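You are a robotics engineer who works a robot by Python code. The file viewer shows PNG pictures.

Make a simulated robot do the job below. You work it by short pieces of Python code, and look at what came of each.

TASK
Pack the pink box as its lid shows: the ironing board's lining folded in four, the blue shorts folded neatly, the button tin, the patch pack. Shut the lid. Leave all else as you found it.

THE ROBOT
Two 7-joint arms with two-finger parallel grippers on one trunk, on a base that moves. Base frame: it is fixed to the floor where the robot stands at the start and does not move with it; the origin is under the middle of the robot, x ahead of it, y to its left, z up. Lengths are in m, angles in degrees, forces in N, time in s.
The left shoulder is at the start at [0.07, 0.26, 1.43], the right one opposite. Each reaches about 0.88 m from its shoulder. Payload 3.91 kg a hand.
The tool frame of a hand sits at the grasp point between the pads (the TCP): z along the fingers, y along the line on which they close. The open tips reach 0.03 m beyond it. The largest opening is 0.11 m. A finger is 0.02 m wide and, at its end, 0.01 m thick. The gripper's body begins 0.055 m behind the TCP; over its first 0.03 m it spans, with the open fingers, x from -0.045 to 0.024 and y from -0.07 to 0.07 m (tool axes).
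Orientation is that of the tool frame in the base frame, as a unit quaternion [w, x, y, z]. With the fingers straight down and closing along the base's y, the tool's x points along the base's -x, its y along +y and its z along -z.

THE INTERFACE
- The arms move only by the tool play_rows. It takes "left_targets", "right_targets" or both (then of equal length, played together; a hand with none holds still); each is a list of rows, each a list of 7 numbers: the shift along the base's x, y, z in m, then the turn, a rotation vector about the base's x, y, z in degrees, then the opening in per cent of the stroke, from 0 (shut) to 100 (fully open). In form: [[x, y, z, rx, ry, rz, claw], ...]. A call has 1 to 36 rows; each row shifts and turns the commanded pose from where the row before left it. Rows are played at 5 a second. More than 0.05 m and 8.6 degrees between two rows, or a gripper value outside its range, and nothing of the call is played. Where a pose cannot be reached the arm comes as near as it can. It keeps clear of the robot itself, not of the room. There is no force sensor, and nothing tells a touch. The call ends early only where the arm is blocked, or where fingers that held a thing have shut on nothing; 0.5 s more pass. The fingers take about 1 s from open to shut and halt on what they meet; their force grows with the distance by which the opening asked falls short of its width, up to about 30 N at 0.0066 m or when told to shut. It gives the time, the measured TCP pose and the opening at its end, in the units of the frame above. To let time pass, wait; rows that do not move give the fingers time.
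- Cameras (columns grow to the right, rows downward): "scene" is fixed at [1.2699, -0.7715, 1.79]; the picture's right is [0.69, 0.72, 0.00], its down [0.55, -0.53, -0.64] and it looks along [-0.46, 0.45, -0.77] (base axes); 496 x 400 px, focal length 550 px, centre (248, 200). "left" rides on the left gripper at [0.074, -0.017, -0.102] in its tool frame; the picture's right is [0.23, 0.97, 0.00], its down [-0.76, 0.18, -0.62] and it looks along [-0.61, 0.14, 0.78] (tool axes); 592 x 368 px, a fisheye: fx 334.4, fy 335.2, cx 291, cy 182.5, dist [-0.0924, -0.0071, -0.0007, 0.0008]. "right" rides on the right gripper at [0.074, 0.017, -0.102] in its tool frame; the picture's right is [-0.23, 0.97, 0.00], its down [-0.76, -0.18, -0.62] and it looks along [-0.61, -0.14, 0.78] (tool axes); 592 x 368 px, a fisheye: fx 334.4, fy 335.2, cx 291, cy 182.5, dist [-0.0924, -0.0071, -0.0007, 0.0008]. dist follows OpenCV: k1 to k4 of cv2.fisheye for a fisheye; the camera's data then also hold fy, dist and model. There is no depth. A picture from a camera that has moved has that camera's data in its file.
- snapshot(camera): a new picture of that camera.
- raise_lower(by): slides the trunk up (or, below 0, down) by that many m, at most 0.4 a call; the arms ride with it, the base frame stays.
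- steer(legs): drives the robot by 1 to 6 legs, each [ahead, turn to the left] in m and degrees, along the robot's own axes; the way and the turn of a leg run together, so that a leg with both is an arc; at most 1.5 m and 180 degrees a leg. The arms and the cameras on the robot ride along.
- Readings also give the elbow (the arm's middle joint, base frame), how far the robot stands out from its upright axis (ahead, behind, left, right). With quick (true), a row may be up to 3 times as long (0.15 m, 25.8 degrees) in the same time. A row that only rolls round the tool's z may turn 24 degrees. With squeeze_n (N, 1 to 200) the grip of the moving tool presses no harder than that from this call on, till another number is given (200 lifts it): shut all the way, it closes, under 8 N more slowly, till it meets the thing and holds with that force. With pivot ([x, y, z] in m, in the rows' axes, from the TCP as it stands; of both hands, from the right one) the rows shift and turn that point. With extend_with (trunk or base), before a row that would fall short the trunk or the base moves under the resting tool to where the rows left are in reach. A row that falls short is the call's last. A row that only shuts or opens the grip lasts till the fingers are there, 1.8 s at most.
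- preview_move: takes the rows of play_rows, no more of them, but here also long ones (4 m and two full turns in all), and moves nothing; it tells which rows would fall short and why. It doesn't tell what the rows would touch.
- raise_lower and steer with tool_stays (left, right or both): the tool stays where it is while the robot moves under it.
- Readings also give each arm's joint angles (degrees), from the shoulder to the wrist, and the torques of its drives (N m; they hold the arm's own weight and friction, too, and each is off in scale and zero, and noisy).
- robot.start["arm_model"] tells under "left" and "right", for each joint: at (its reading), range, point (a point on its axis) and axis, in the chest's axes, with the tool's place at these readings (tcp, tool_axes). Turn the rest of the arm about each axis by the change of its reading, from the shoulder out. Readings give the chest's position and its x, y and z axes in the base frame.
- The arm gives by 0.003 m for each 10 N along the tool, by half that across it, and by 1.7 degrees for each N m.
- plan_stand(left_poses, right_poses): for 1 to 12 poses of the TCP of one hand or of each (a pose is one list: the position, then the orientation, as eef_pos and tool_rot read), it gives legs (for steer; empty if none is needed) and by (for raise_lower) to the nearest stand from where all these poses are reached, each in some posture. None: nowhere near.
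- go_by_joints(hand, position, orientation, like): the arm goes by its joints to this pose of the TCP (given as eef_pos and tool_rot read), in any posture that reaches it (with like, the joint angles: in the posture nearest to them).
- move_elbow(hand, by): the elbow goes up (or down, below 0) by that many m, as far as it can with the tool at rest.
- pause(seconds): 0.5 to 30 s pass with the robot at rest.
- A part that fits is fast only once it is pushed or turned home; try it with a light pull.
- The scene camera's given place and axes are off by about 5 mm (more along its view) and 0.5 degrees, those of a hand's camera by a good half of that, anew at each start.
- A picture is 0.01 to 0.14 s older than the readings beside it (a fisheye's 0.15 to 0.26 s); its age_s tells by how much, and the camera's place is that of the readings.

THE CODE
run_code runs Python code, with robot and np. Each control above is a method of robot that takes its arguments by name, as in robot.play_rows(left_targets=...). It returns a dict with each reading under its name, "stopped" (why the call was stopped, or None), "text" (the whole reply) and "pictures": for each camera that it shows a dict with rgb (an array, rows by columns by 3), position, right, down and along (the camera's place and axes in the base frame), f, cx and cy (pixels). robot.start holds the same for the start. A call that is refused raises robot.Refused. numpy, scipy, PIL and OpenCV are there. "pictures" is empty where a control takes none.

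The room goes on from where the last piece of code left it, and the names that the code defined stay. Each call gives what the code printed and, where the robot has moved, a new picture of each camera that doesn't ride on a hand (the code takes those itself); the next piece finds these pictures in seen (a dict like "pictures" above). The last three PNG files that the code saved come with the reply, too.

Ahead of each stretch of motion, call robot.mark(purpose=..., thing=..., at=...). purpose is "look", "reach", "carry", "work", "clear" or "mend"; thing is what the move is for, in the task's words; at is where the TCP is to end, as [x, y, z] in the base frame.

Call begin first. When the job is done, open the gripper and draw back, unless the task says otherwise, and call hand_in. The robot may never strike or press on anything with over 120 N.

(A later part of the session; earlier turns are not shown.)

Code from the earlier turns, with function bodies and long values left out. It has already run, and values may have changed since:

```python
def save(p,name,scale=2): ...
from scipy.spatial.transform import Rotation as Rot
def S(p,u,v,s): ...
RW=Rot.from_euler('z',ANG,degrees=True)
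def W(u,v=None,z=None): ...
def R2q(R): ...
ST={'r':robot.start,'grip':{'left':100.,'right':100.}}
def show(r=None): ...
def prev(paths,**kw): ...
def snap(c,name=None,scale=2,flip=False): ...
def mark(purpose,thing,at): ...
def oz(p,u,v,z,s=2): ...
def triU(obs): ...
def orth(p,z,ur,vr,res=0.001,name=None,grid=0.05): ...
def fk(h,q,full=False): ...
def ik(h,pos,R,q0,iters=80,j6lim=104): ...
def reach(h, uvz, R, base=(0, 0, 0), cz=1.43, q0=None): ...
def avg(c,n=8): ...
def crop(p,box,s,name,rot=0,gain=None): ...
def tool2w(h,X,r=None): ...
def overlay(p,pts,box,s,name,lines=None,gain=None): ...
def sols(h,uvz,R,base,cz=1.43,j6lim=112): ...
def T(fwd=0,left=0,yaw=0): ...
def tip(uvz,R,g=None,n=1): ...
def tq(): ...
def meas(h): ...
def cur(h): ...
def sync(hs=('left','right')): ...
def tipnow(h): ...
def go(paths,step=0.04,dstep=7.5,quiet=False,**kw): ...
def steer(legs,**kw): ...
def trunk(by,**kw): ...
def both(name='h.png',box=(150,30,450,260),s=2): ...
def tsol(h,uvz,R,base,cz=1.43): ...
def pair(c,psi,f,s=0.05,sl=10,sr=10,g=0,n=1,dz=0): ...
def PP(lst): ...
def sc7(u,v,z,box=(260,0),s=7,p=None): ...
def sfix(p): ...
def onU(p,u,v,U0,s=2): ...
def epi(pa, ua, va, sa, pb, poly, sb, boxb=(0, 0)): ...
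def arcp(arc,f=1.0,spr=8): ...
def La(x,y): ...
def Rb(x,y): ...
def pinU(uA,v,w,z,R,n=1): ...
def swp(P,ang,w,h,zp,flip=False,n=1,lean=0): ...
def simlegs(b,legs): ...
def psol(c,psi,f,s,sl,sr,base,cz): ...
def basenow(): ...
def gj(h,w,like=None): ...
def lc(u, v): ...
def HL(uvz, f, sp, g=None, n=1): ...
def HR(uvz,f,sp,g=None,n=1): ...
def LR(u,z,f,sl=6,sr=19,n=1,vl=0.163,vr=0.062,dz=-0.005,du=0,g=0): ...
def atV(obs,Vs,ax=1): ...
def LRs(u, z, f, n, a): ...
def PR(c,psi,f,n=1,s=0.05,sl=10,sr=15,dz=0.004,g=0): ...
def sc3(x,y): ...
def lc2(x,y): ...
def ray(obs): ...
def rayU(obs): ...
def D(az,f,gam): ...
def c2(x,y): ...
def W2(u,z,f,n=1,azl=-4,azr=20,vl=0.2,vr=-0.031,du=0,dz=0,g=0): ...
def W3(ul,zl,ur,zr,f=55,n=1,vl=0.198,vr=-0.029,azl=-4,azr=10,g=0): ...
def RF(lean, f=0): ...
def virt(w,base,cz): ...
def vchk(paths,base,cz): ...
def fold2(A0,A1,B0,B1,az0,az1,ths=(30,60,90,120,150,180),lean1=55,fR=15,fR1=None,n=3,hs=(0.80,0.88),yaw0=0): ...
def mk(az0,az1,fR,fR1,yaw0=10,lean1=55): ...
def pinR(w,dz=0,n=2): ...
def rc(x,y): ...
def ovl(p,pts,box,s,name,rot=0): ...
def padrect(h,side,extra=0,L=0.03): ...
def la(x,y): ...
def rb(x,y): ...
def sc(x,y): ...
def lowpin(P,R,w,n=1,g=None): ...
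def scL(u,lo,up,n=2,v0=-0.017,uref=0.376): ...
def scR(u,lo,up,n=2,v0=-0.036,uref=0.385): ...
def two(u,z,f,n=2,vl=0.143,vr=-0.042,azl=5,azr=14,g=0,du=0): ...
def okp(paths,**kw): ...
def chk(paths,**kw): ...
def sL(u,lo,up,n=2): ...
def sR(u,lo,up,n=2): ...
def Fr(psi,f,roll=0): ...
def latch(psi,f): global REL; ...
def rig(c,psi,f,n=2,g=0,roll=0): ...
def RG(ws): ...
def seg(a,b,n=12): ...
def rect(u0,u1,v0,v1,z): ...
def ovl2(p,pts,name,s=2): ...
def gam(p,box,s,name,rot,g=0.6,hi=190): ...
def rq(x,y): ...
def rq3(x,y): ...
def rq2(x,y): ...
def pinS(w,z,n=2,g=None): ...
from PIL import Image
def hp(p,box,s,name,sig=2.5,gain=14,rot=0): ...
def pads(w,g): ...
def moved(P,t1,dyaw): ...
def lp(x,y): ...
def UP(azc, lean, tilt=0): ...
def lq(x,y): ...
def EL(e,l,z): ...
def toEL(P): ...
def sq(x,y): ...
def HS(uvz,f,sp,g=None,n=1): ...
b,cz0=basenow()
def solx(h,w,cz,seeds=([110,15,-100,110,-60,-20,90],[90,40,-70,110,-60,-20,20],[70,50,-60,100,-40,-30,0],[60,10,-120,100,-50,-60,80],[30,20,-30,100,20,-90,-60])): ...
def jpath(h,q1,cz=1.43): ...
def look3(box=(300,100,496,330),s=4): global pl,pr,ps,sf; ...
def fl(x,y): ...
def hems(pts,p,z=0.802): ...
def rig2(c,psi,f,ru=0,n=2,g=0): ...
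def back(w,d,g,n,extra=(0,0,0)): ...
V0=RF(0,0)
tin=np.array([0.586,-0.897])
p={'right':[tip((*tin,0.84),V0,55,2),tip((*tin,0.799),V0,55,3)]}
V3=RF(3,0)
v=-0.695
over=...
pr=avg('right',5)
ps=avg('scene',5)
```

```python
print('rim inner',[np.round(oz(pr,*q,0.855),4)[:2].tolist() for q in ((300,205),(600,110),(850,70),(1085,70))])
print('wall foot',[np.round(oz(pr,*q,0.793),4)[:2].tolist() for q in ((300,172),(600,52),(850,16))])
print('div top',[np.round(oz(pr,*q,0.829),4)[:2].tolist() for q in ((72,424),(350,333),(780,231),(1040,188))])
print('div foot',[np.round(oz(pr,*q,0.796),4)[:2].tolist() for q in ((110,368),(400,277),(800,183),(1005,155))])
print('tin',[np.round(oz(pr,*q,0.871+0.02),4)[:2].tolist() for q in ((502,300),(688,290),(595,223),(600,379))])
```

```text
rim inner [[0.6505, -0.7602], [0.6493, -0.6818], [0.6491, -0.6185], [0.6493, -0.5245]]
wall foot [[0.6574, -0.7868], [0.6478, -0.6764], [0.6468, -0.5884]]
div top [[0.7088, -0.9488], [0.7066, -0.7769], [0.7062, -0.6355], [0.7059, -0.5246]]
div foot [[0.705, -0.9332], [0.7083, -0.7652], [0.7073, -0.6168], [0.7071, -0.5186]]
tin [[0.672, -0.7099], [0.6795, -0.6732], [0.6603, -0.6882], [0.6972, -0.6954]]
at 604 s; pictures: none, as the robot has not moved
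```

```python
go({'right':[tip((0.6765,v,0.83),RF(2,0),0,2),tip((0.6765,v,0.8035),RF(2,0),0,3)]},quiet=True)
mark('clear','button tin',(0.60,-0.97,0.96))
go({'right':[(None,None,48,1)]},quiet=True)
pk=np.array([0.552,-0.578]); Rp=D(-3.5,0,-90)
p={'right':[tip((0.6765,v,0.885),RF(2,0),48,3),tip((0.63,-0.86,0.93),D(0,8,15),48,5),tip((0.58,-1.0,0.96),D(0,15,30),48,4)],
   'left':[tip((0.554,-0.44,0.96),D(-4,4,-90),85,3),tip((0.553,-0.54,0.945),Rp,85,5),tip((*pk,0.875),Rp,85,4)]}
if chk(p):
    go({k:w[:1] for k,w in p.items()},quiet=True); pr=avg('right',3); save(pr,'r.png',2)
    mark('reach','patch pack',(*pk,0.83))
    go({k:w[1:] for k,w in p.items()})
    pl=avg('left',8); save(pl,'l.png',2); ps=avg('scene',5); sf=sfix(ps)
```

```text
12 rows: every row is in reach
t 610.2 stopped None base [ 0.0838 -0.7156] -5.0 chest z 1.1703
  left UVz [ 0.5524 -0.5793  0.9047] ypr [-93.9   0.   -0.3] w 0.0936 j [106.9, 24.4, -115.6, 118.0, -66.7, 5.3, 92.4] elb [ 0.5301 -0.3633  1.261 ]
  right UVz [ 0.5731 -1.      0.9877] ypr [31.1 13.2 -7.5] w 0.0529 j [115.9, 36.3, -112.5, 120.0, -70.3, -0.1, 137.0] elb [ 0.4067 -1.2073  1.3   ]
  tips [ 0.5523 -0.5793  0.8747] [ 0.5809 -0.9999  0.9587] meas-cmd [array([ 0.4, -1.3, -0.3]), array([ 0.9,  0. , -1.3])]
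at 610 s; pictures: scene, r.png, l.png
```

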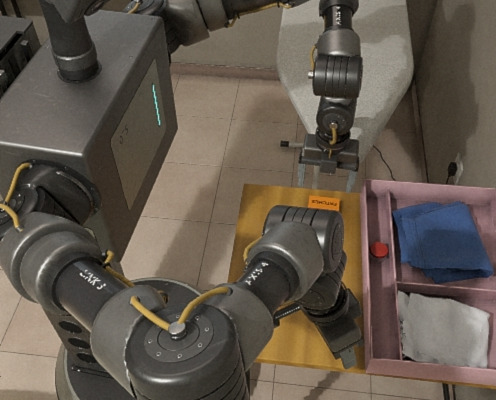

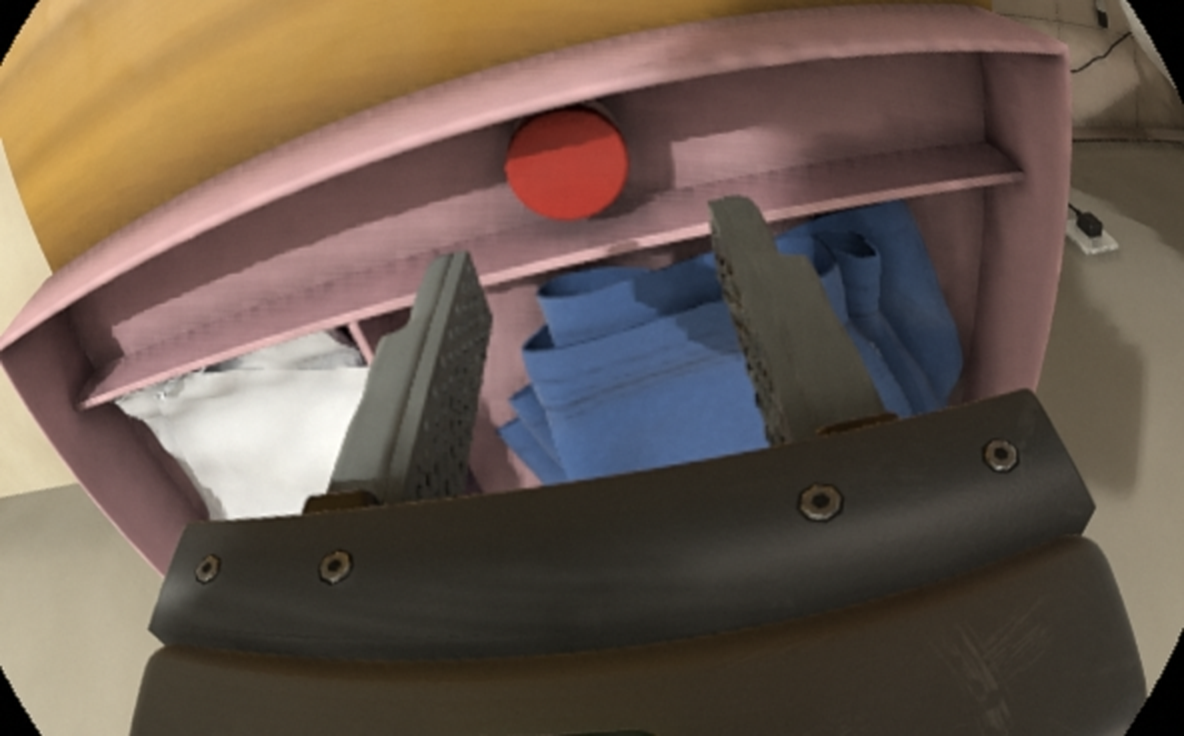

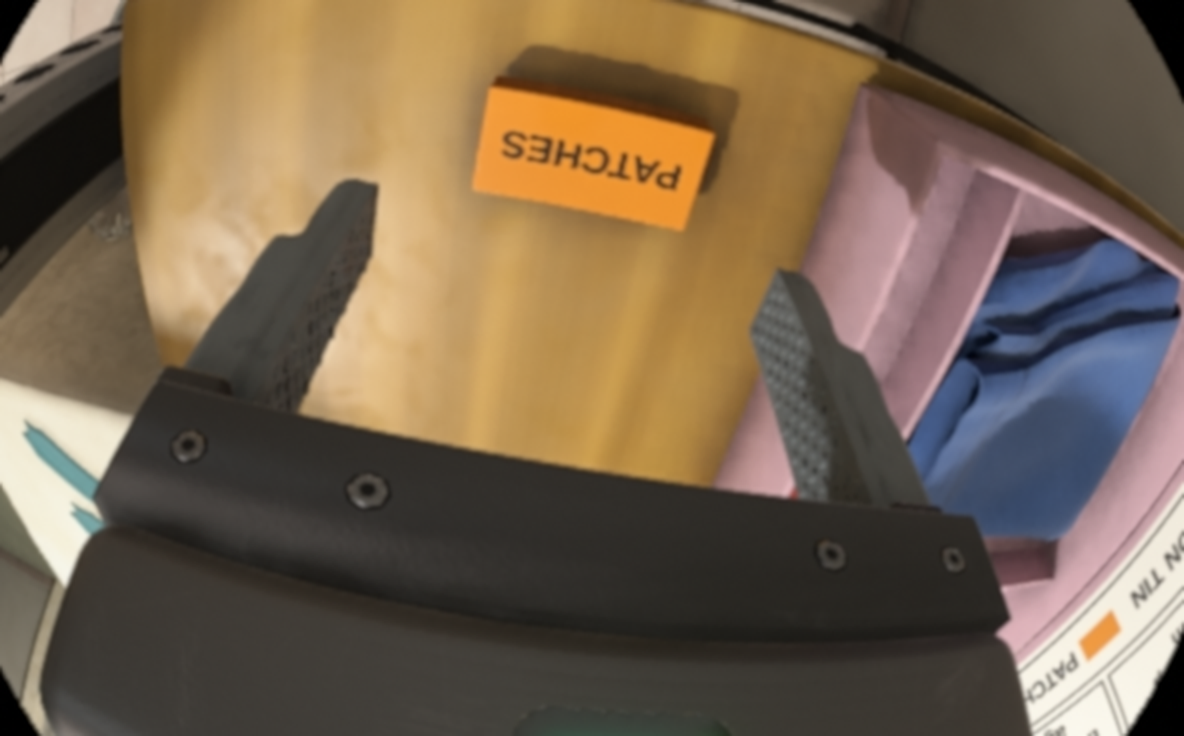

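```python
p0=robot.start['pictures']['scene']; ps=avg('scene',8); sf=sfix(ps)
a=np.asarray(p0['rgb'])[160:400,330:496]; c_=np.asarray(ps['rgb'])[160:400,330:496]
im=np.concatenate([a,np.clip(c_,0,255).astype(np.uint8)],1)
Image.fromarray(im).resize((im.shape[1]*4,im.shape[0]*4),Image.BICUBIC).save('s.png')
print([np.round(oz(pl,*q,0.813),4)[:2].tolist() for q in ((491,86),(714,131),(684,231),(472,188))])
print('box',np.round(oz(pl,866,86,0.793),4),np.round(oz(pl,718,484,0.793),4))
print('rim inner',[np.round(oz(pr,*q,0.855),4)[:2].tolist() for q in ((0,350),(1062,52))], 'div',[np.round(oz(pr,*q,0.829),4)[:2].tolist() for q in ((85,403),(352,316),(1020,177))])
```

```text
[[0.5208, -0.557], [0.5902, -0.5601], [0.589, -0.5966], [0.5186, -0.5922]]
box [ 0.6456 -0.5337  0.793 ] [ 0.6463 -0.7365  0.793 ]
rim inner [[0.6516, -0.9629], [0.6452, -0.5279]] div [[0.7091, -0.9536], [0.7075, -0.7828], [0.7047, -0.5292]]
at 610 s; pictures: s.png
```

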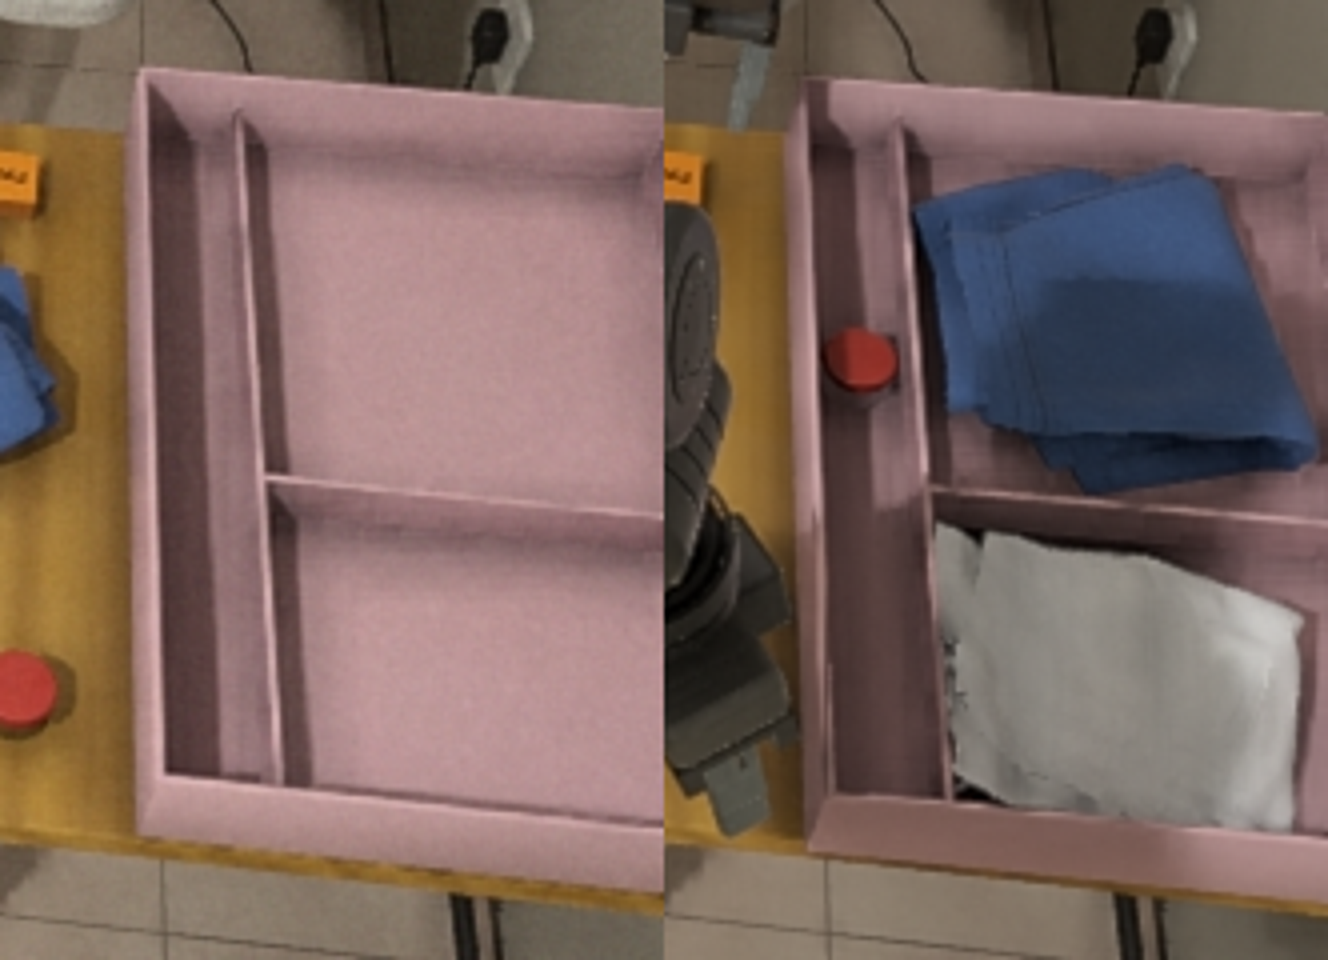

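```python
print('tin top',triU([S(pr,567,165,2),S(sf,330+(861-664)/4,160+357/4,1)]))
for zz in (0.815,0.82,0.825,0.83):
    a_,b_=oz(pr,506,168,zz),oz(pr,629,160,zz); print(zz,np.round((a_+b_)/2,4),np.linalg.norm(a_-b_))
print('floor corner',triU([S(pr,987,142,2),S(sf,330+(902-664)/4,160+170/4,1)]))
print('div end',triU([S(pr,1020,177,2),S(pl,1021,190,2)]),triU([S(pr,1020,177,2),S(sf,330+(898-664)/4,160+122/4,1)]))
print('floor',triU([S(pr,987,142,2),S(pl,976,170,2)]), 'rim',triU([S(pr,1064,48,2),S(pl,942,143,2)]),'foot',triU([S(pr,993,10,2),S(pl,866,86,2)]))
```

```text
tin top (array([ 0.6767, -0.6982,  0.8139]), [0.0033, 0.0033])
0.815 [ 0.6792 -0.6973  0.815 ] 0.039718544030555726
0.82 [ 0.6774 -0.6969  0.82  ] 0.03873541175257169
0.825 [ 0.6755 -0.6965  0.825 ] 0.037752279474587674
0.83 [ 0.6736 -0.6961  0.83  ] 0.03676914719660355
floor corner (array([ 0.7243, -0.4913,  0.7395]), [0.0072, 0.0072])
div end (array([ 0.6963, -0.5397,  0.8395]), [0.0026, 0.0026]) (array([ 0.6984, -0.5404,  0.8355]), [0.0048, 0.0048])
floor (array([ 0.6893, -0.5436,  0.8203]), [0.0034, 0.0034]) rim (array([ 0.6415, -0.5319,  0.8597]), [0.0011, 0.0011]) foot (array([ 0.6382, -0.5304,  0.8132]), [0.0024, 0.0024])
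at 610 s; pictures: none, as the robot has not moved
```

```python
pk=np.array([0.5545,-0.5768]); Rp=D(-3,0,-90); Vp=D(0.8,0,0)
dn=[tip((*pk,0.835),Rp,82,2),tip((*pk,0.800),Rp,82,3)]
for v2 in (-0.83,-0.815,-0.80,-0.79):
    cy=[tip((*pk,0.84),Rp,0,2),tip((0.575,-0.62,0.885),D(0,0,-72),0,3),tip((0.677,v2+0.02,0.88),Vp,0,10),tip((0.678,v2,0.872),Vp,0,2)]
    ok,t=okp({'left':dn+cy+[tip((0.678,v2,0.809),Vp,0,3)]}); print(v2,ok,'' if ok else t[:200])
    if ok: break
```

```text
-0.83 True
at 610 s; pictures: scene
```

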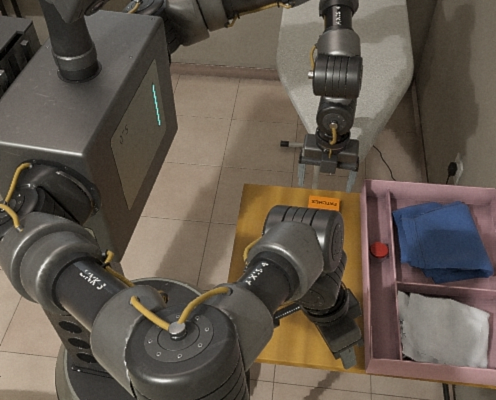

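```python
go({'left':dn},quiet=True); go({'left':[(None,None,0,1)]},squeeze_n=10)
mark('carry','patch pack',(0.678,v2,0.84))
go({'left':cy})
pl=avg('left',6); save(pl,'l.png',2); pr=avg('right',4); save(pr,'r.png',2)
```

```text
t 613.5 stopped None base [ 0.0838 -0.7156] -5.0 chest z 1.1694
  left UVz [ 0.5544 -0.5783  0.83  ] ypr [-93.3  -0.    0. ] w 0.0692 j [98.3, 23.0, -119.9, 113.2, -62.5, -3.0, 89.1] elb [ 0.5415 -0.3714  1.206 ]
  right UVz [ 0.5731 -1.0001  0.9875] ypr [31.1 13.2 -7.5] w 0.0529 j [116.0, 36.3, -112.5, 119.9, -70.3, 0.0, 137.0] elb [ 0.4067 -1.2073  1.3   ]
  tips [ 0.5544 -0.5783  0.8   ] [ 0.5809 -1.      0.9585] meas-cmd [array([-0.1, -1.5, -0. ]), array([ 0.9, -0.1, -1.5])]
t 618.1 stopped None base [ 0.0838 -0.7156] -5.0 chest z 1.1696
  left UVz [ 0.6788 -0.8303  0.9013] ypr [ 0.5 -0.   0. ] w 0.0688 j [97.8, -23.5, -124.3, 36.5, -71.9, 34.0, 158.7] elb [ 0.4955 -0.6656  1.198 ]
  right UVz [ 0.5735 -1.0002  0.9873] ypr [31.1 13.2 -7.5] w 0.0529 j [115.9, 36.3, -112.5, 119.9, -70.3, 0.0, 137.0] elb [ 0.4067 -1.2073  1.3   ]
  tips [ 0.6788 -0.8303  0.8713] [ 0.5813 -1.      0.9583] meas-cmd [array([ 0.8, -0.3, -0.7]), array([ 1.2, -0.2, -1.7])]
at 618 s; pictures: scene, l.png, r.png
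```

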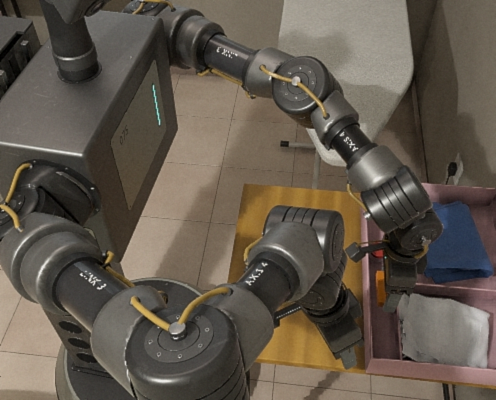

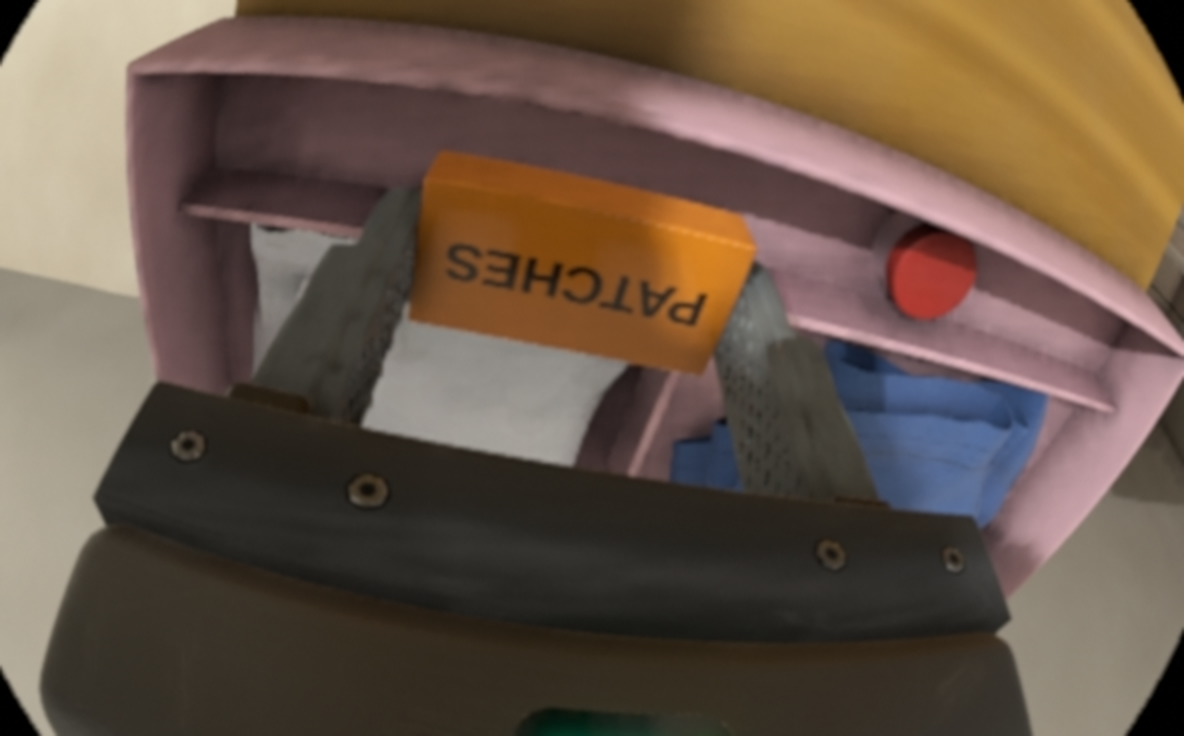

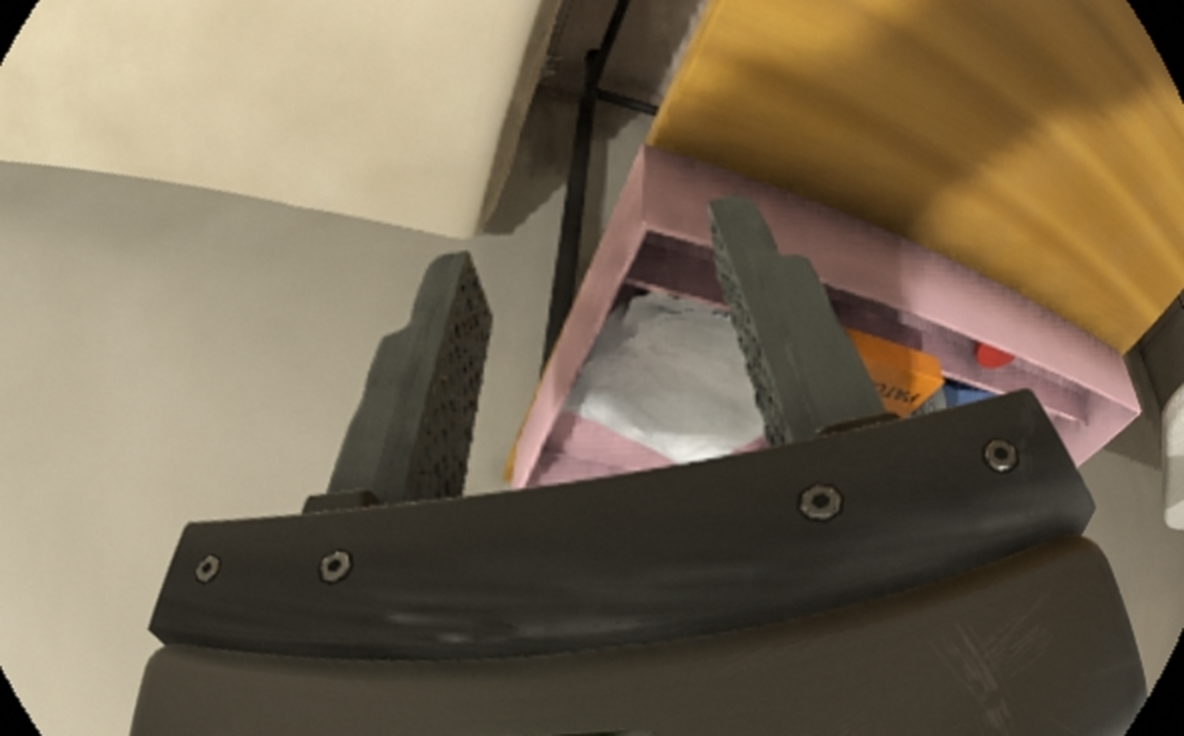

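```python
print('pack',[np.round(oz(pl,*q,0.8713+0.013),4)[:2].tolist() for q in ((427,180),(755,248),(703,375),(410,320))])
print('rim inner',[np.round(oz(pl,*q,0.857),4)[:2].tolist() for q in ((135,73),(400,84),(600,115),(880,203))])
print('div top',[np.round(oz(pl,*q,0.831),4)[:2].tolist() for q in ((187,209),(350,230),(800,321),(1108,408))])
```

```text
pack [[0.6602, -0.8661], [0.6593, -0.7975], [0.6945, -0.7969], [0.6949, -0.8659]]
rim inner [[0.6495, -0.9628], [0.649, -0.8805], [0.6478, -0.8334], [0.6485, -0.7573]]
div top [[0.7064, -0.9586], [0.7054, -0.8964], [0.7046, -0.7499], [0.703, -0.5463]]
at 618 s; pictures: none, as the robot has not moved
```

```python
go({'left':[tip((0.677,v2,0.835),Vp,0,2),tip((0.677,v2,0.809),Vp,0,3)]},quiet=True)
mark('clear','patch pack',(0.56,-0.55,1.0))
go({'left':[(None,None,75,1)]},quiet=True,squeeze_n=200)
p={'left':[tip((0.677,v2,0.885),Vp,75,3),tip((0.64,-0.70,0.93),D(0,12,-20),70,4),tip((0.60,-0.56,0.97),D(-5,28,-45),60,5)]}
if chk(p):
    go({'left':p['left'][:1]},quiet=True); plP=avg('left',3); save(plP,'g.png',2)
    go({'left':p['left'][1:]})
    pl=avg('left',8); save(pl,'l.png',2); ps=avg('scene',8); sf=sfix(ps); gam(ps,(340,170,496,400),4,'s.png',0,0.8,240)
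```

```text
12 rows: every row is in reach
t 624.2 stopped None base [ 0.0838 -0.7156] -5.0 chest z 1.1689
  left UVz [ 0.5871 -0.5585  0.9952] ypr [-53.6  19.5  20.5] w 0.0648 j [119.9, 27.8, -115.6, 133.7, -70.3, -15.6, 147.7] elb [ 0.4958 -0.3388  1.331 ]
  right UVz [ 0.5733 -0.9998  0.9875] ypr [31.1 13.2 -7.5] w 0.0529 j [116.0, 36.3, -112.5, 119.9, -70.3, 0.0, 137.0] elb [ 0.4068 -1.2073  1.3   ]
  tips [ 0.6012 -0.5598  0.9687] [ 0.5811 -0.9996  0.9585] meas-cmd [array([ 1.2,  0.3, -1.3]), array([ 1.1,  0.2, -1.5])]
at 624 s; pictures: scene, g.png, l.png, s.png
```

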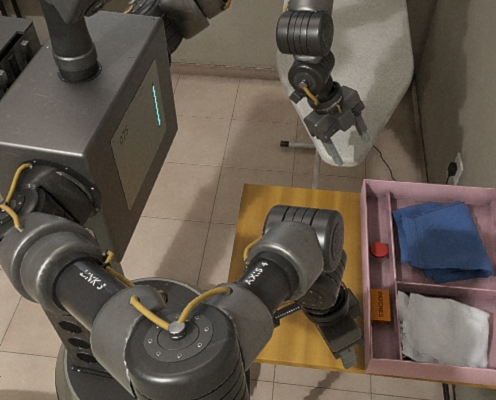

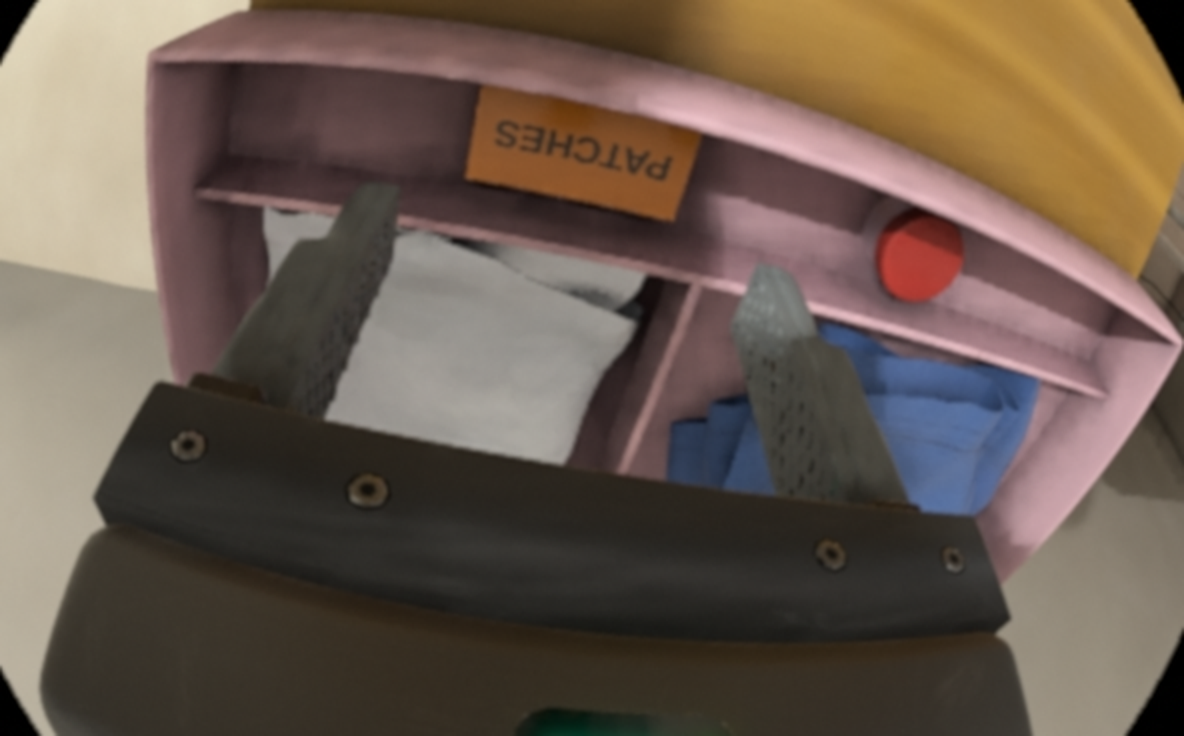

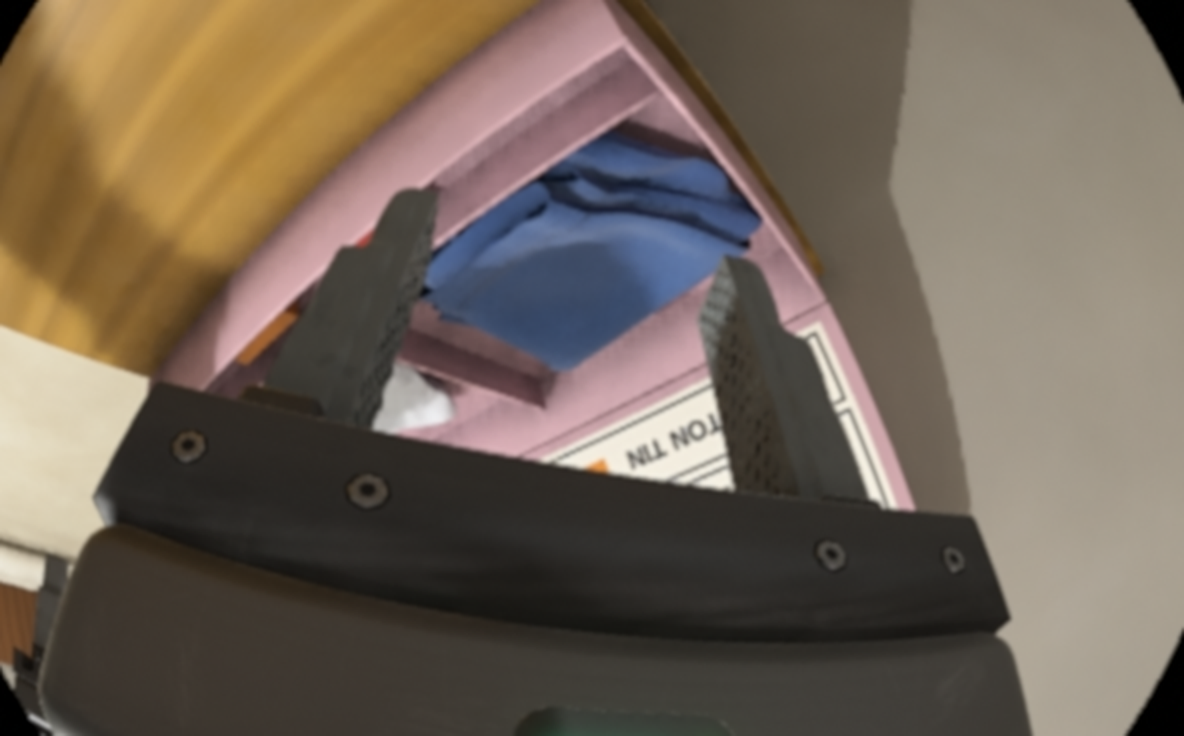

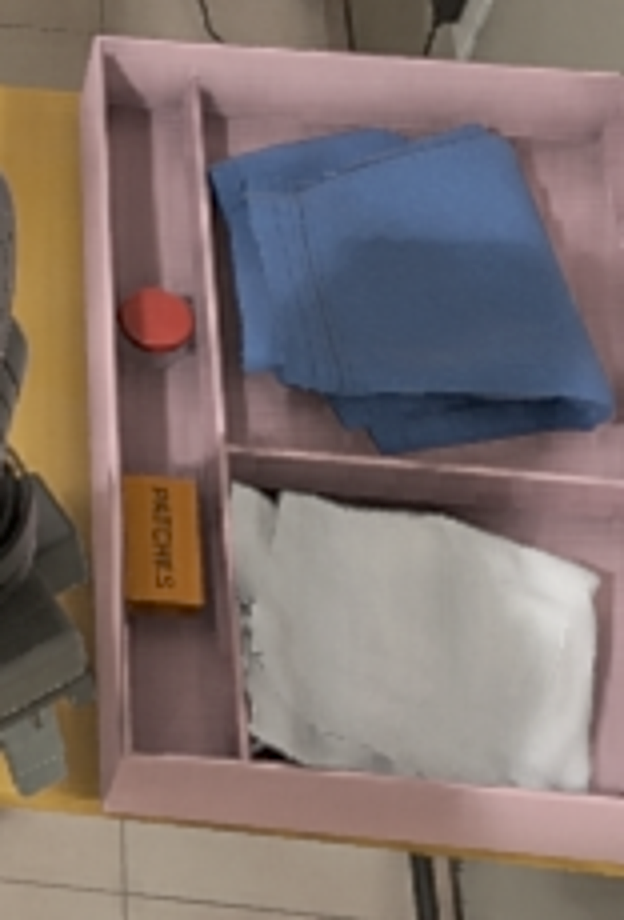

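```python
def fakecam(h,w):
    base_=dict(pl if h=='left' else pr); sg=-1 if h=='left' else 1
    R_=w[1]; base_['position']=W(w[0])+R_.apply([0.074,sg*0.017,-0.102])
    Pm,Rm=meas(h)[:2]; cur_=avg(h,1)
    for k in ('right','down','along'): base_[k]=R_.apply(Rm.inv().apply(cur_[k]))
    return base_
cL=fakecam('left',tip((0.6695,-0.6456,1.2111),D(0,15.5,-90))); cR=fakecam('right',HR((0.6448,-0.80,1.225),12,38))
for k,a,b_ in (('lidTL',(1128,120),(222,313)),('tabL0',(1022,355),(74,238)),('tabL1',(1045,377),(61,275)),('tabR1',(1010,430),(15,255)),('tabR0',(987,405),(29,213)),('dot',(838,8),(318,42))):
    print(k,triU([S(cL,*a,2),S(cR,*b_,2)]))
print('hingeL',triU([S(cR,358,35,2),S(pl,828,302,2)]))
print('hingeR',atV(S(cL,683,345,2),[-0.96],1),'lidTR',atV(S(cL,905,508,2),[-0.96,-0.9],1))
```

```text
lidTL (array([ 1.0153, -0.5277,  1.1521]), [0.001, 0.001])
tabL0 (array([ 1.0156, -0.7163,  1.1517]), [0.0008, 0.0008])
tabL1 (array([ 1.0216, -0.7158,  1.1762]), [0.0022, 0.0022])
tabR1 (array([ 1.0241, -0.7651,  1.1763]), [0.0032, 0.0032])
tabR0 (array([ 1.0194, -0.7655,  1.1489]), [0.0022, 0.0022])
dot (array([ 0.9515, -0.5684,  0.9058]), [0.0023, 0.0023])
hingeL (array([ 0.9415, -0.5265,  0.8627]), [0.0053, 0.0053])
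hingeR [[0.962, -0.96, 0.842]] lidTR [[1.12, -0.96, 1.093], [1.042, -0.9, 1.13]]
at 624 s; pictures: none, as the robot has not moved
```

```python
print('plug',triU([S(cR,491,22,2),S(sf,903,338,2)]),'plate',triU([S(cR,487,52,2),S(sf,917,308,2)]))
H0=np.array([0.940,0.858]); Vt=-0.747
def fork(th,f,r,w,n=1,off=0.0):
    # near fingertip sits on the lid's inner side at radius r; w = opening
    t=np.radians(th); e=np.array([-np.cos(t),np.sin(t)]); nrm=np.array([-np.sin(t),-np.cos(t)])
    near=H0+r*e+off*nrm; fr=np.radians(f); up=np.array([np.cos(fr),np.sin(fr)])
    c=near+up*w/2
    return tip((c[0],Vt,c[1]),D(0,f,90),w/0.11*100,n)
arc=[fork(105,28,0.285,0.06,2,0.012)]+[fork(th,f,0.309,0.03,2,0.004) for th,f in ((90,28),(75,30),(60,35),(45,42),(30,50),(15,58),(0,62))]
for hd,cz in ((25,1.38),(32,1.38),(40,1.38),(32,1.43)):
    print(hd,cz,[ (lambda s:s[0][0] if s else None)((lambda bb:[ (np.round(q).astype(int).tolist(),) for q,e in [ik('right',(RW*Rot.from_euler('z',hd,degrees=True)).inv().apply(W(w[0])-W(b[0],b[1],cz)),(RW*Rot.from_euler('z',hd,degrees=True)).inv()*w[1],[90,30,-90,80,-50,-10,40],j6lim=112)] if e<1.5e-3])(0)) for w in arc[::2]+arc[-1:]])
```

```text
plug (array([ 0.9828, -0.1217,  0.4971]), [0.002, 0.002]) plate (array([ 0.9779, -0.1312,  0.5773]), [0.0053, 0.0053])
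25 1.38 [None, [98, 36, -96, 80, -79, -21, 67], [100, 29, -120, 119, -84, -42, 120], [34, 34, -68, 115, -67, -106, 66], [57, 26, -124, 102, -24, -100, 71]]
32 1.38 [[95, 19, -141, 15, -53, 31, 48], [99, 47, -95, 89, -82, -23, 72], [104, 34, -129, 127, -84, -43, 130], None, [48, 34, -111, 105, -41, -105, 82]]
40 1.38 [[97, 42, -102, 36, -67, -7, 33], [103, 60, -99, 98, -84, -23, 76], [109, 40, -140, 134, -84, -46, 140], None, [33, 42, -91, 107, -57, -112, 91]]
32 1.43 [[90, 19, -141, 14, -48, 29, 51], [93, 47, -96, 88, -77, -26, 71], [95, 35, -126, 121, -84, -50, 127], [34, 38, -78, 109, -69, -106, 84], [54, 27, -133, 95, -10, -99, 72]]
at 624 s; pictures: none, as the robot has not moved
```

```python
print('wall foot',[np.round(oz(sf,*q,0.0),3).tolist() for q in ((846,300),(828,165),(905,790))])
def fork(th,f,r,w,n=1,off=0.0,sp=18):
    t=np.radians(th); e=np.array([-np.cos(t),np.sin(t)]); nrm=np.array([-np.sin(t),-np.cos(t)])
    near=H0+r*e+off*nrm; fr=np.radians(f); up=np.array([np.cos(fr),np.sin(fr)])
    c=near+up*w/2
    return HR((c[0],Vt,c[1]),f,sp,w/0.11*100,n)
for prof in ((33,30,26,26,30,36,44,50),(35,33,33,35,40,46,52,56)):
  for hd,cz in ((20,1.35),(25,1.35),(25,1.43),(30,1.40)):
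    arc=[HR((0.80,-0.80,1.15),25,18,50,2),HR((0.96,-0.75,1.21),prof[0],18,55,2),fork(105,prof[0],0.285,0.06,2,0.012)]+[fork(th,f,0.309,0.03,2,0.004) for th,f in zip((90,75,60,45,30,15,0),prof[1:])]
    vchk({'right':arc},(float(b[0]),float(b[1]),hd),cz)
```

```text
wall foot [[1.066, 0.478, -0.0], [1.064, 0.977, -0.0], [1.059, -0.667, 0.0]]
(0.08376909861850602, -0.7156222663644858, 20) 1.35 34 rows: right hand would fall short: row 14 (row 14: joint 3 at its end (1 is at the shoulder); short by 0.004 m and 0.0 degrees; another posture of the arm reaches the last pose; with extend_with the robot looks for a place from which the rows are in reach)
(0.08376909861850602, -0.7156222663644858, 25) 1.35 OK
(0.08376909861850602, -0.7156222663644858, 25) 1.43 OK
(0.08376909861850602, -0.7156222663644858, 30) 1.4 OK
(0.08376909861850602, -0.7156222663644858, 20) 1.35 OK
(0.08376909861850602, -0.7156222663644858, 25) 1.35 OK
(0.08376909861850602, -0.7156222663644858, 25) 1.43 OK
(0.08376909861850602, -0.7156222663644858, 30) 1.4 OK
at 624 s; pictures: scene
```

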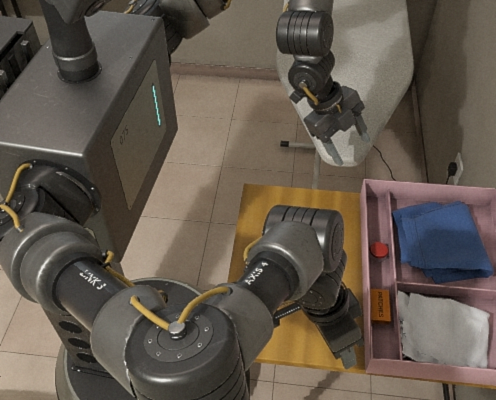

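```python
def fork2(th,f,d,clr,n=2,sp=18,bias=0.0,backoff=0.0):
    t=np.radians(th); fr=np.radians(f); al=fr-(np.pi/2-t)
    E=H0+RE*np.array([-np.cos(t),np.sin(t)]); a=np.array([np.sin(fr),-np.cos(fr)]); up=np.array([np.cos(fr),np.sin(fr)])
    w=max(d*abs(np.tan(al))+0.003/np.cos(al)+clr,0.014)
    c=E+(d-backoff)*a+(-d*np.tan(al)/2+bias)*up
    return HR((c[0],Vt,c[1]),f,sp,w/0.11*100,n)
RE=0.329
mark('reach','lid',(1.0,-0.755,1.19))
trunk(0.2); steer([[0,30]])
print(basenow())
p={'right':[HR((0.82,-0.76,1.19),27,16,48,5),fork2(105,31,0.018,0.026,5,backoff=0.05)]}
if chk(p):
    go(p); pr=avg('right',8); gam(pr,(0,0,592,368),2,'r.png',180,0.85,255); pl=avg('left',4); save(pl,'l.png',2)
```

```text
t 627.3 stopped None base [ 0.0838 -0.7156] -5.0 chest z 1.3686
  left UVz [ 0.5875 -0.5586  1.1946] ypr [-53.6  19.4  20.5] w 0.0648 j [119.9, 27.9, -115.7, 133.7, -70.2, -15.5, 147.6] elb [ 0.4951 -0.3382  1.53  ]
  right UVz [ 0.5742 -1.0009  1.1861] ypr [31.1 13.2 -7.5] w 0.0529 j [115.9, 36.4, -112.6, 119.8, -70.2, 0.0, 136.8] elb [ 0.4068 -1.2073  1.499 ]
time: 630.5
left_eef_pos: [0.7823, -0.0403, 1.195]
left_tool_rot: [0.182, 0.06, 0.968, 0.159]
left_width: 0.0648
left_joint angles: [119.9, 27.9, -115.7, 133.7, -70.2, -15.5, 147.7]
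left_joint torques: [16.2, -0.86, 5.29, -1.14, -0.14, -0.73, 0.24]
left_elbow: [0.565, 0.058, 1.531]
right_eef_pos: [1.0732, -0.373, 1.1873]
right_tool_rot: [0.131, -0.59, 0.797, 0.017]
right_width: 0.0529
right_joint angles: [116.0, 36.3, -112.5, 119.8, -70.3, 0.1, 136.9]
right_joint torques: [20.03, -3.06, 5.69, -1.6, -0.01, -0.47, -0.08]
right_elbow: [1.092, -0.6389, 1.499]
trunk travel left (down, up): [-0.879,
t 630.5 stopped stopped in leg 1: the robot was blocked (the scanner: something stands in the base's way); the commanded pose is now the measured one base [ 0.0821 -0.7129] -1.6 chest z 1.3687
  left UVz [ 0.5771 -0.5297  1.195 ] ypr [-50.2  19.5  20.5] w 0.0648 j [119.9, 27.9, -115.7, 133.7, -70.2, -15.5, 147.7] elb [ 0.4723 -0.3155  1.531 ]
  right UVz [ 0.5892 -0.9715  1.1873] ypr [34.3 13.2 -7.5] w 0.0529 j [116.0, 36.3, -112.5, 119.8, -70.3, 0.1, 136.9] elb [ 0.4342 -1.1883  1.499 ]
((np.float64(0.08209498287992735), np.float64(-0.712939481152464), -1.6000000000000014), 1.3687)
14 rows: right hand would fall short: row 12, 13, 14 (row 12: joint 3 at its end (1 is at the shoulder); short by 0.017 m and 0.0 degrees; no clear posture reaches the last pose from here; it does with the base 0.2 m ahead and 0.0 to the left; with extend_with the robot looks for a place from which the rows are in reach)
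at 631 s; pictures: scene
```

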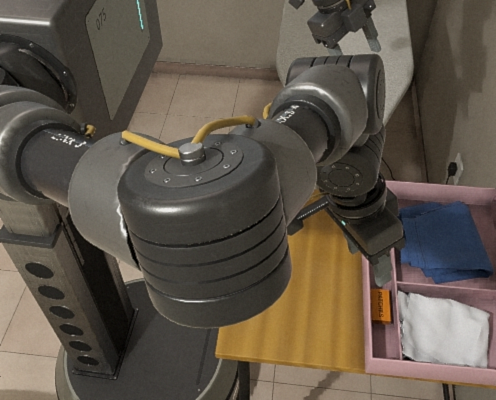

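```python
print(ST['r']['text'][600:1100])
b,cz0=basenow()
def fork2(th,f,d,clr,n=2,sp=18,bias=0.0,backoff=0.0):
    t=np.radians(th); fr=np.radians(f); al=fr-(np.pi/2-t)
    E=H0+RE*np.array([-np.cos(t),np.sin(t)]); a=np.array([np.sin(fr),-np.cos(fr)]); up=np.array([np.cos(fr),np.sin(fr)])
    w=max(d*abs(np.tan(al))+0.003/np.cos(al)+clr,0.014)
    c=E+(d-backoff)*a+(-d*np.tan(al)/2+bias)*up
    return HL((c[0],Vt,c[1]),f,sp,w/0.11*100,n)
ths=(97,90,80,70,60,50,40,30,20,10,0); fs=(30,29,28,28,30,33,37,42,47,52,55)
for hd in (-22,-27,-32,-37):
    arc=[HL((0.82,-0.72,1.19),27,16,48,5),fork2(105,31,0.018,0.026,3,backoff=0.05),fork2(105,31,0.018,0.02)]+[fork2(th,f,0.018,0.008) for th,f in zip(ths,fs)]
    vchk({'left':arc},(float(b[0]),float(b[1]),hd),1.3687)
```

```text
0.061]
robot x, y, heading: [0.5177, -0.497, 38.0]
stands out: [0.55, 0.28, 0.49, 0.54]
chest position: [0.5207, -0.4989, 1.3687]
chest axes: [[0.7886, 0.6149, -0.0002], [-0.6149, 0.7886, -0.0001], [0.0001, 0.0002, 1.0]]
stopped in leg 1: the robot was blocked (the scanner: something stands in the base's way); the commanded pose is now the measured one
(0.08209498287992735, -0.712939481152464, -22) 1.3687 34 rows: left hand would fall short: row 12, 32 (row 12: joint 3 at its end (1 is at the shoulder); short by 0.026 m and 0.0 degrees; another posture of the arm reaches the last pose; with extend_with the robot looks for a place from which the rows are in reach)
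(0.08209498287992735, -0.712939481152464, -27) 1.3687 OK
(0.08209498287992735, -0.712939481152464, -32) 1.3687 35 rows: left hand would fall short: row 31, 32, 33 (row 31: joint 3, 5 at its end (1 is at the shoulder); short by 0.01 m and 1.0 degrees; another posture of the arm reaches the last pose; with extend_with the robot looks for a place from which the rows are in reach)
(0.08209498287992735, -0.712939481152464, -37) 1.3687 36 rows: left hand would fall short: row 31, 32, 33, 34 (row 31: joint 3, 5 at its end (1 is at the shoulder); short by 0.008 m and 1.0 degrees; another posture of the arm reaches the last pose; with extend_with the robot looks for a place from which the rows are in reach)
at 631 s; pictures: scene
```

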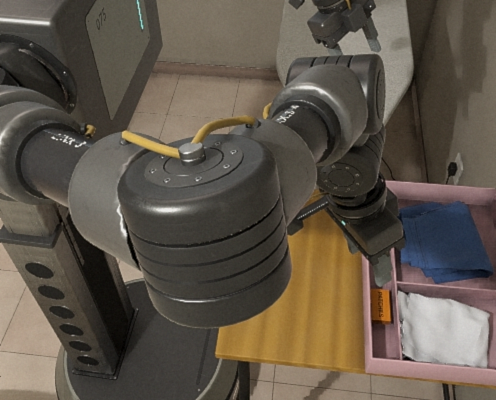

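```python
mark('reach','lid',(1.0,-0.74,1.19))
r=robot.steer(legs=[[0,-25.5]]); ST['r']=r; sync(); print(r['stopped'],basenow())
p={'left':[HL((0.82,-0.76,1.19),27,16,48,5),fork2(105,31,0.018,0.026,5,backoff=0.05)]}
full={'left':p['left']+[fork2(105,31,0.018,0.02)]+[fork2(th,f,0.018,0.008) for th,f in zip(ths,fs)]}
chk(full)
if chk(p):
    go(p); pl=avg('left',8); gam(pl,(0,0,592,368),2,'l.png',180,0.85,255)
```

```text
None ((np.float64(0.08169431731808874), np.float64(-0.715463261473244), -26.900000000000002), 1.3687)
34 rows: every row is in reach
10 rows: every row is in reach
t 635.4 stopped None base [ 0.0817 -0.7155] -26.9 chest z 1.3687
  left UVz [ 0.9866 -0.7362  1.2224] ypr [-99.2  15.3  32. ] w 0.05 j [104.3, 23.9, -123.7, 38.1, -45.6, 20.2, 50.7] elb [ 0.6337 -0.558   1.44  ]
  right UVz [ 0.4314 -1.163   1.1876] ypr [ 9.  13.2 -7.6] w 0.0529 j [116.0, 36.4, -112.5, 119.8, -70.3, 0.1, 136.8] elb [ 0.1989 -1.2923  1.499 ]
  tips [ 1.0012 -0.7454  1.1979] [ 0.4387 -1.1658  1.1587] meas-cmd [array([ 0.6,  1.5, -0.5]), array([0.5, 0.8, 0.2])]
at 635 s; pictures: scene, l.png
```

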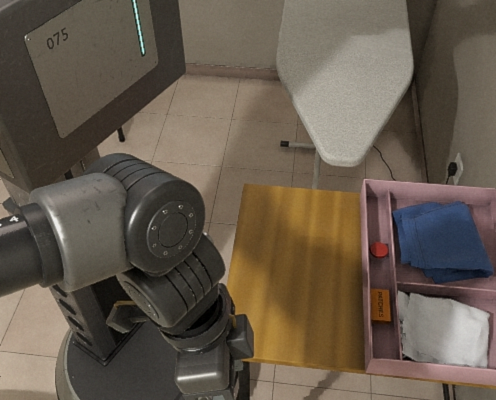

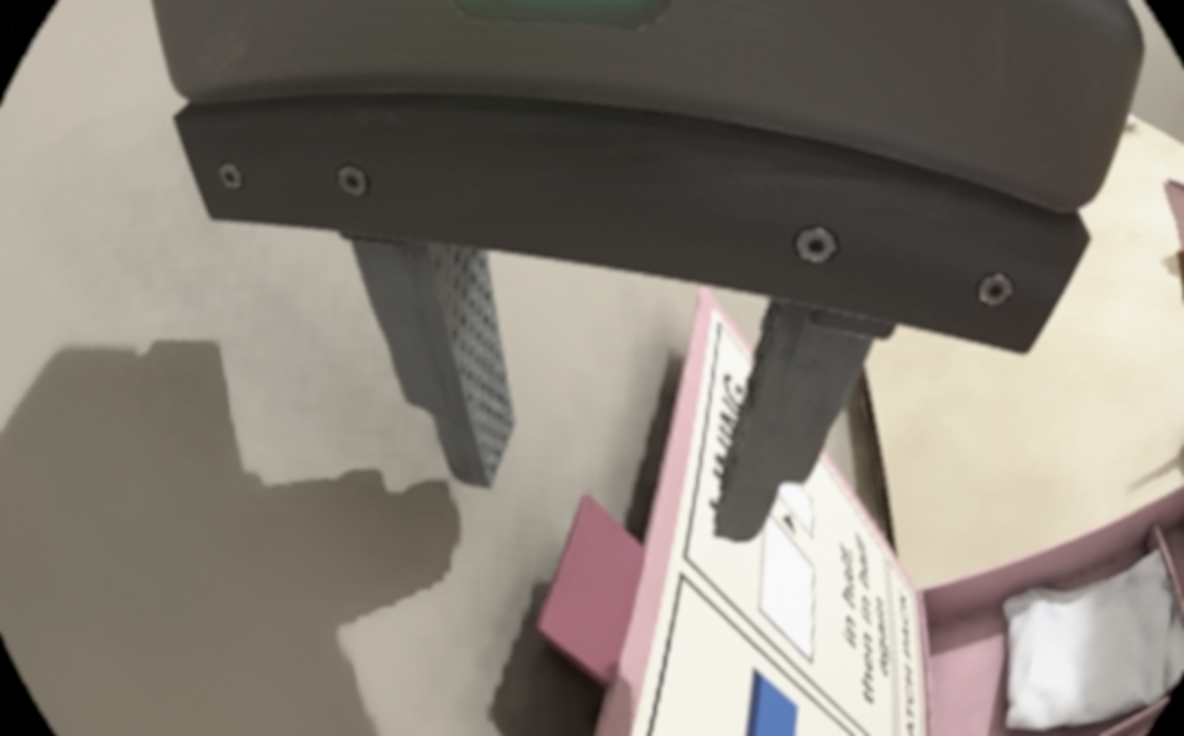

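```python
def un(x,y): return (1184-x,736-y)
for k,q,vv in (('topL',(540,627),-0.722),('topR',(587,496),-0.772),('baseL',(610,684),-0.722),('baseR',(644,548),-0.772),('lidTR',(703,290),-0.966),('hingeR',(920,590),-0.964)):
    print(k,atV(S(pl,*un(*q),2),[vv+0.005,vv,vv-0.005],1))
cR2=dict(cR); cR2['position']=cR['position']+W([0.001,-0.007,0])
print(triU([S(pl,*un(540,627),2),S(cR2,61,275,2)]),triU([S(pl,*un(587,496),2),S(cR2,15,255,2)]))
```

```text
topL [[1.02, -0.717, 1.18], [1.025, -0.722, 1.174], [1.03, -0.727, 1.168]]
topR [[1.023, -0.767, 1.177], [1.026, -0.772, 1.173], [1.029, -0.777, 1.169]]
baseL [[1.015, -0.717, 1.153], [1.02, -0.722, 1.146], [1.024, -0.727, 1.138]]
baseR [[1.016, -0.767, 1.152], [1.019, -0.772, 1.148], [1.022, -0.777, 1.143]]
lidTR [[1.02, -0.961, 1.145], [1.021, -0.966, 1.143], [1.022, -0.971, 1.141]]
hingeR [[0.944, -0.959, 0.854], [0.944, -0.964, 0.847], [0.945, -0.969, 0.841]]
(array([ 1.0245, -0.7214,  1.1766]), [0.0016, 0.0016]) (array([ 1.0257, -0.7712,  1.1767]), [0.0028, 0.0028])
at 635 s; pictures: none, as the robot has not moved
```

```python
go({'left':[fork2(105,31,0.018,0.016,3)]},quiet=True)
pl=avg('left',2); gam(pl,(0,0,592,368),2,'g.png',180,0.85,255)
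mark('work','lid',(0.62,-0.747,0.87))
go({'left':[fork2(th,f,0.019,0.008) for th,f in zip(ths[:4],fs[:4])]})
pl=avg('left',3); gam(pl,(0,0,592,368),2,'l.png',180,0.85,255)
```

```text
t 639.0 stopped None base [ 0.0817 -0.7155] -26.9 chest z 1.3685
  left UVz [ 0.822  -0.7374  1.1751] ypr [-98.7  16.   29.2] w 0.0141 j [107.6, 42.3, -113.8, 94.2, -53.4, -10.7, 73.3] elb [ 0.6267 -0.4379  1.447 ]
  right UVz [ 0.4317 -1.1636  1.1874] ypr [ 9.  13.2 -7.5] w 0.0529 j [116.1, 36.4, -112.5, 119.8, -70.4, 0.1, 136.8] elb [ 0.1982 -1.2931  1.499 ]
  tips [ 0.8354 -0.7467  1.1499] [ 0.439  -1.1664  1.1584] meas-cmd [array([0.2, 0.3, 0.2]), array([0.8, 0.1, 0. ])]
at 639 s; pictures: scene, g.png, l.png
```

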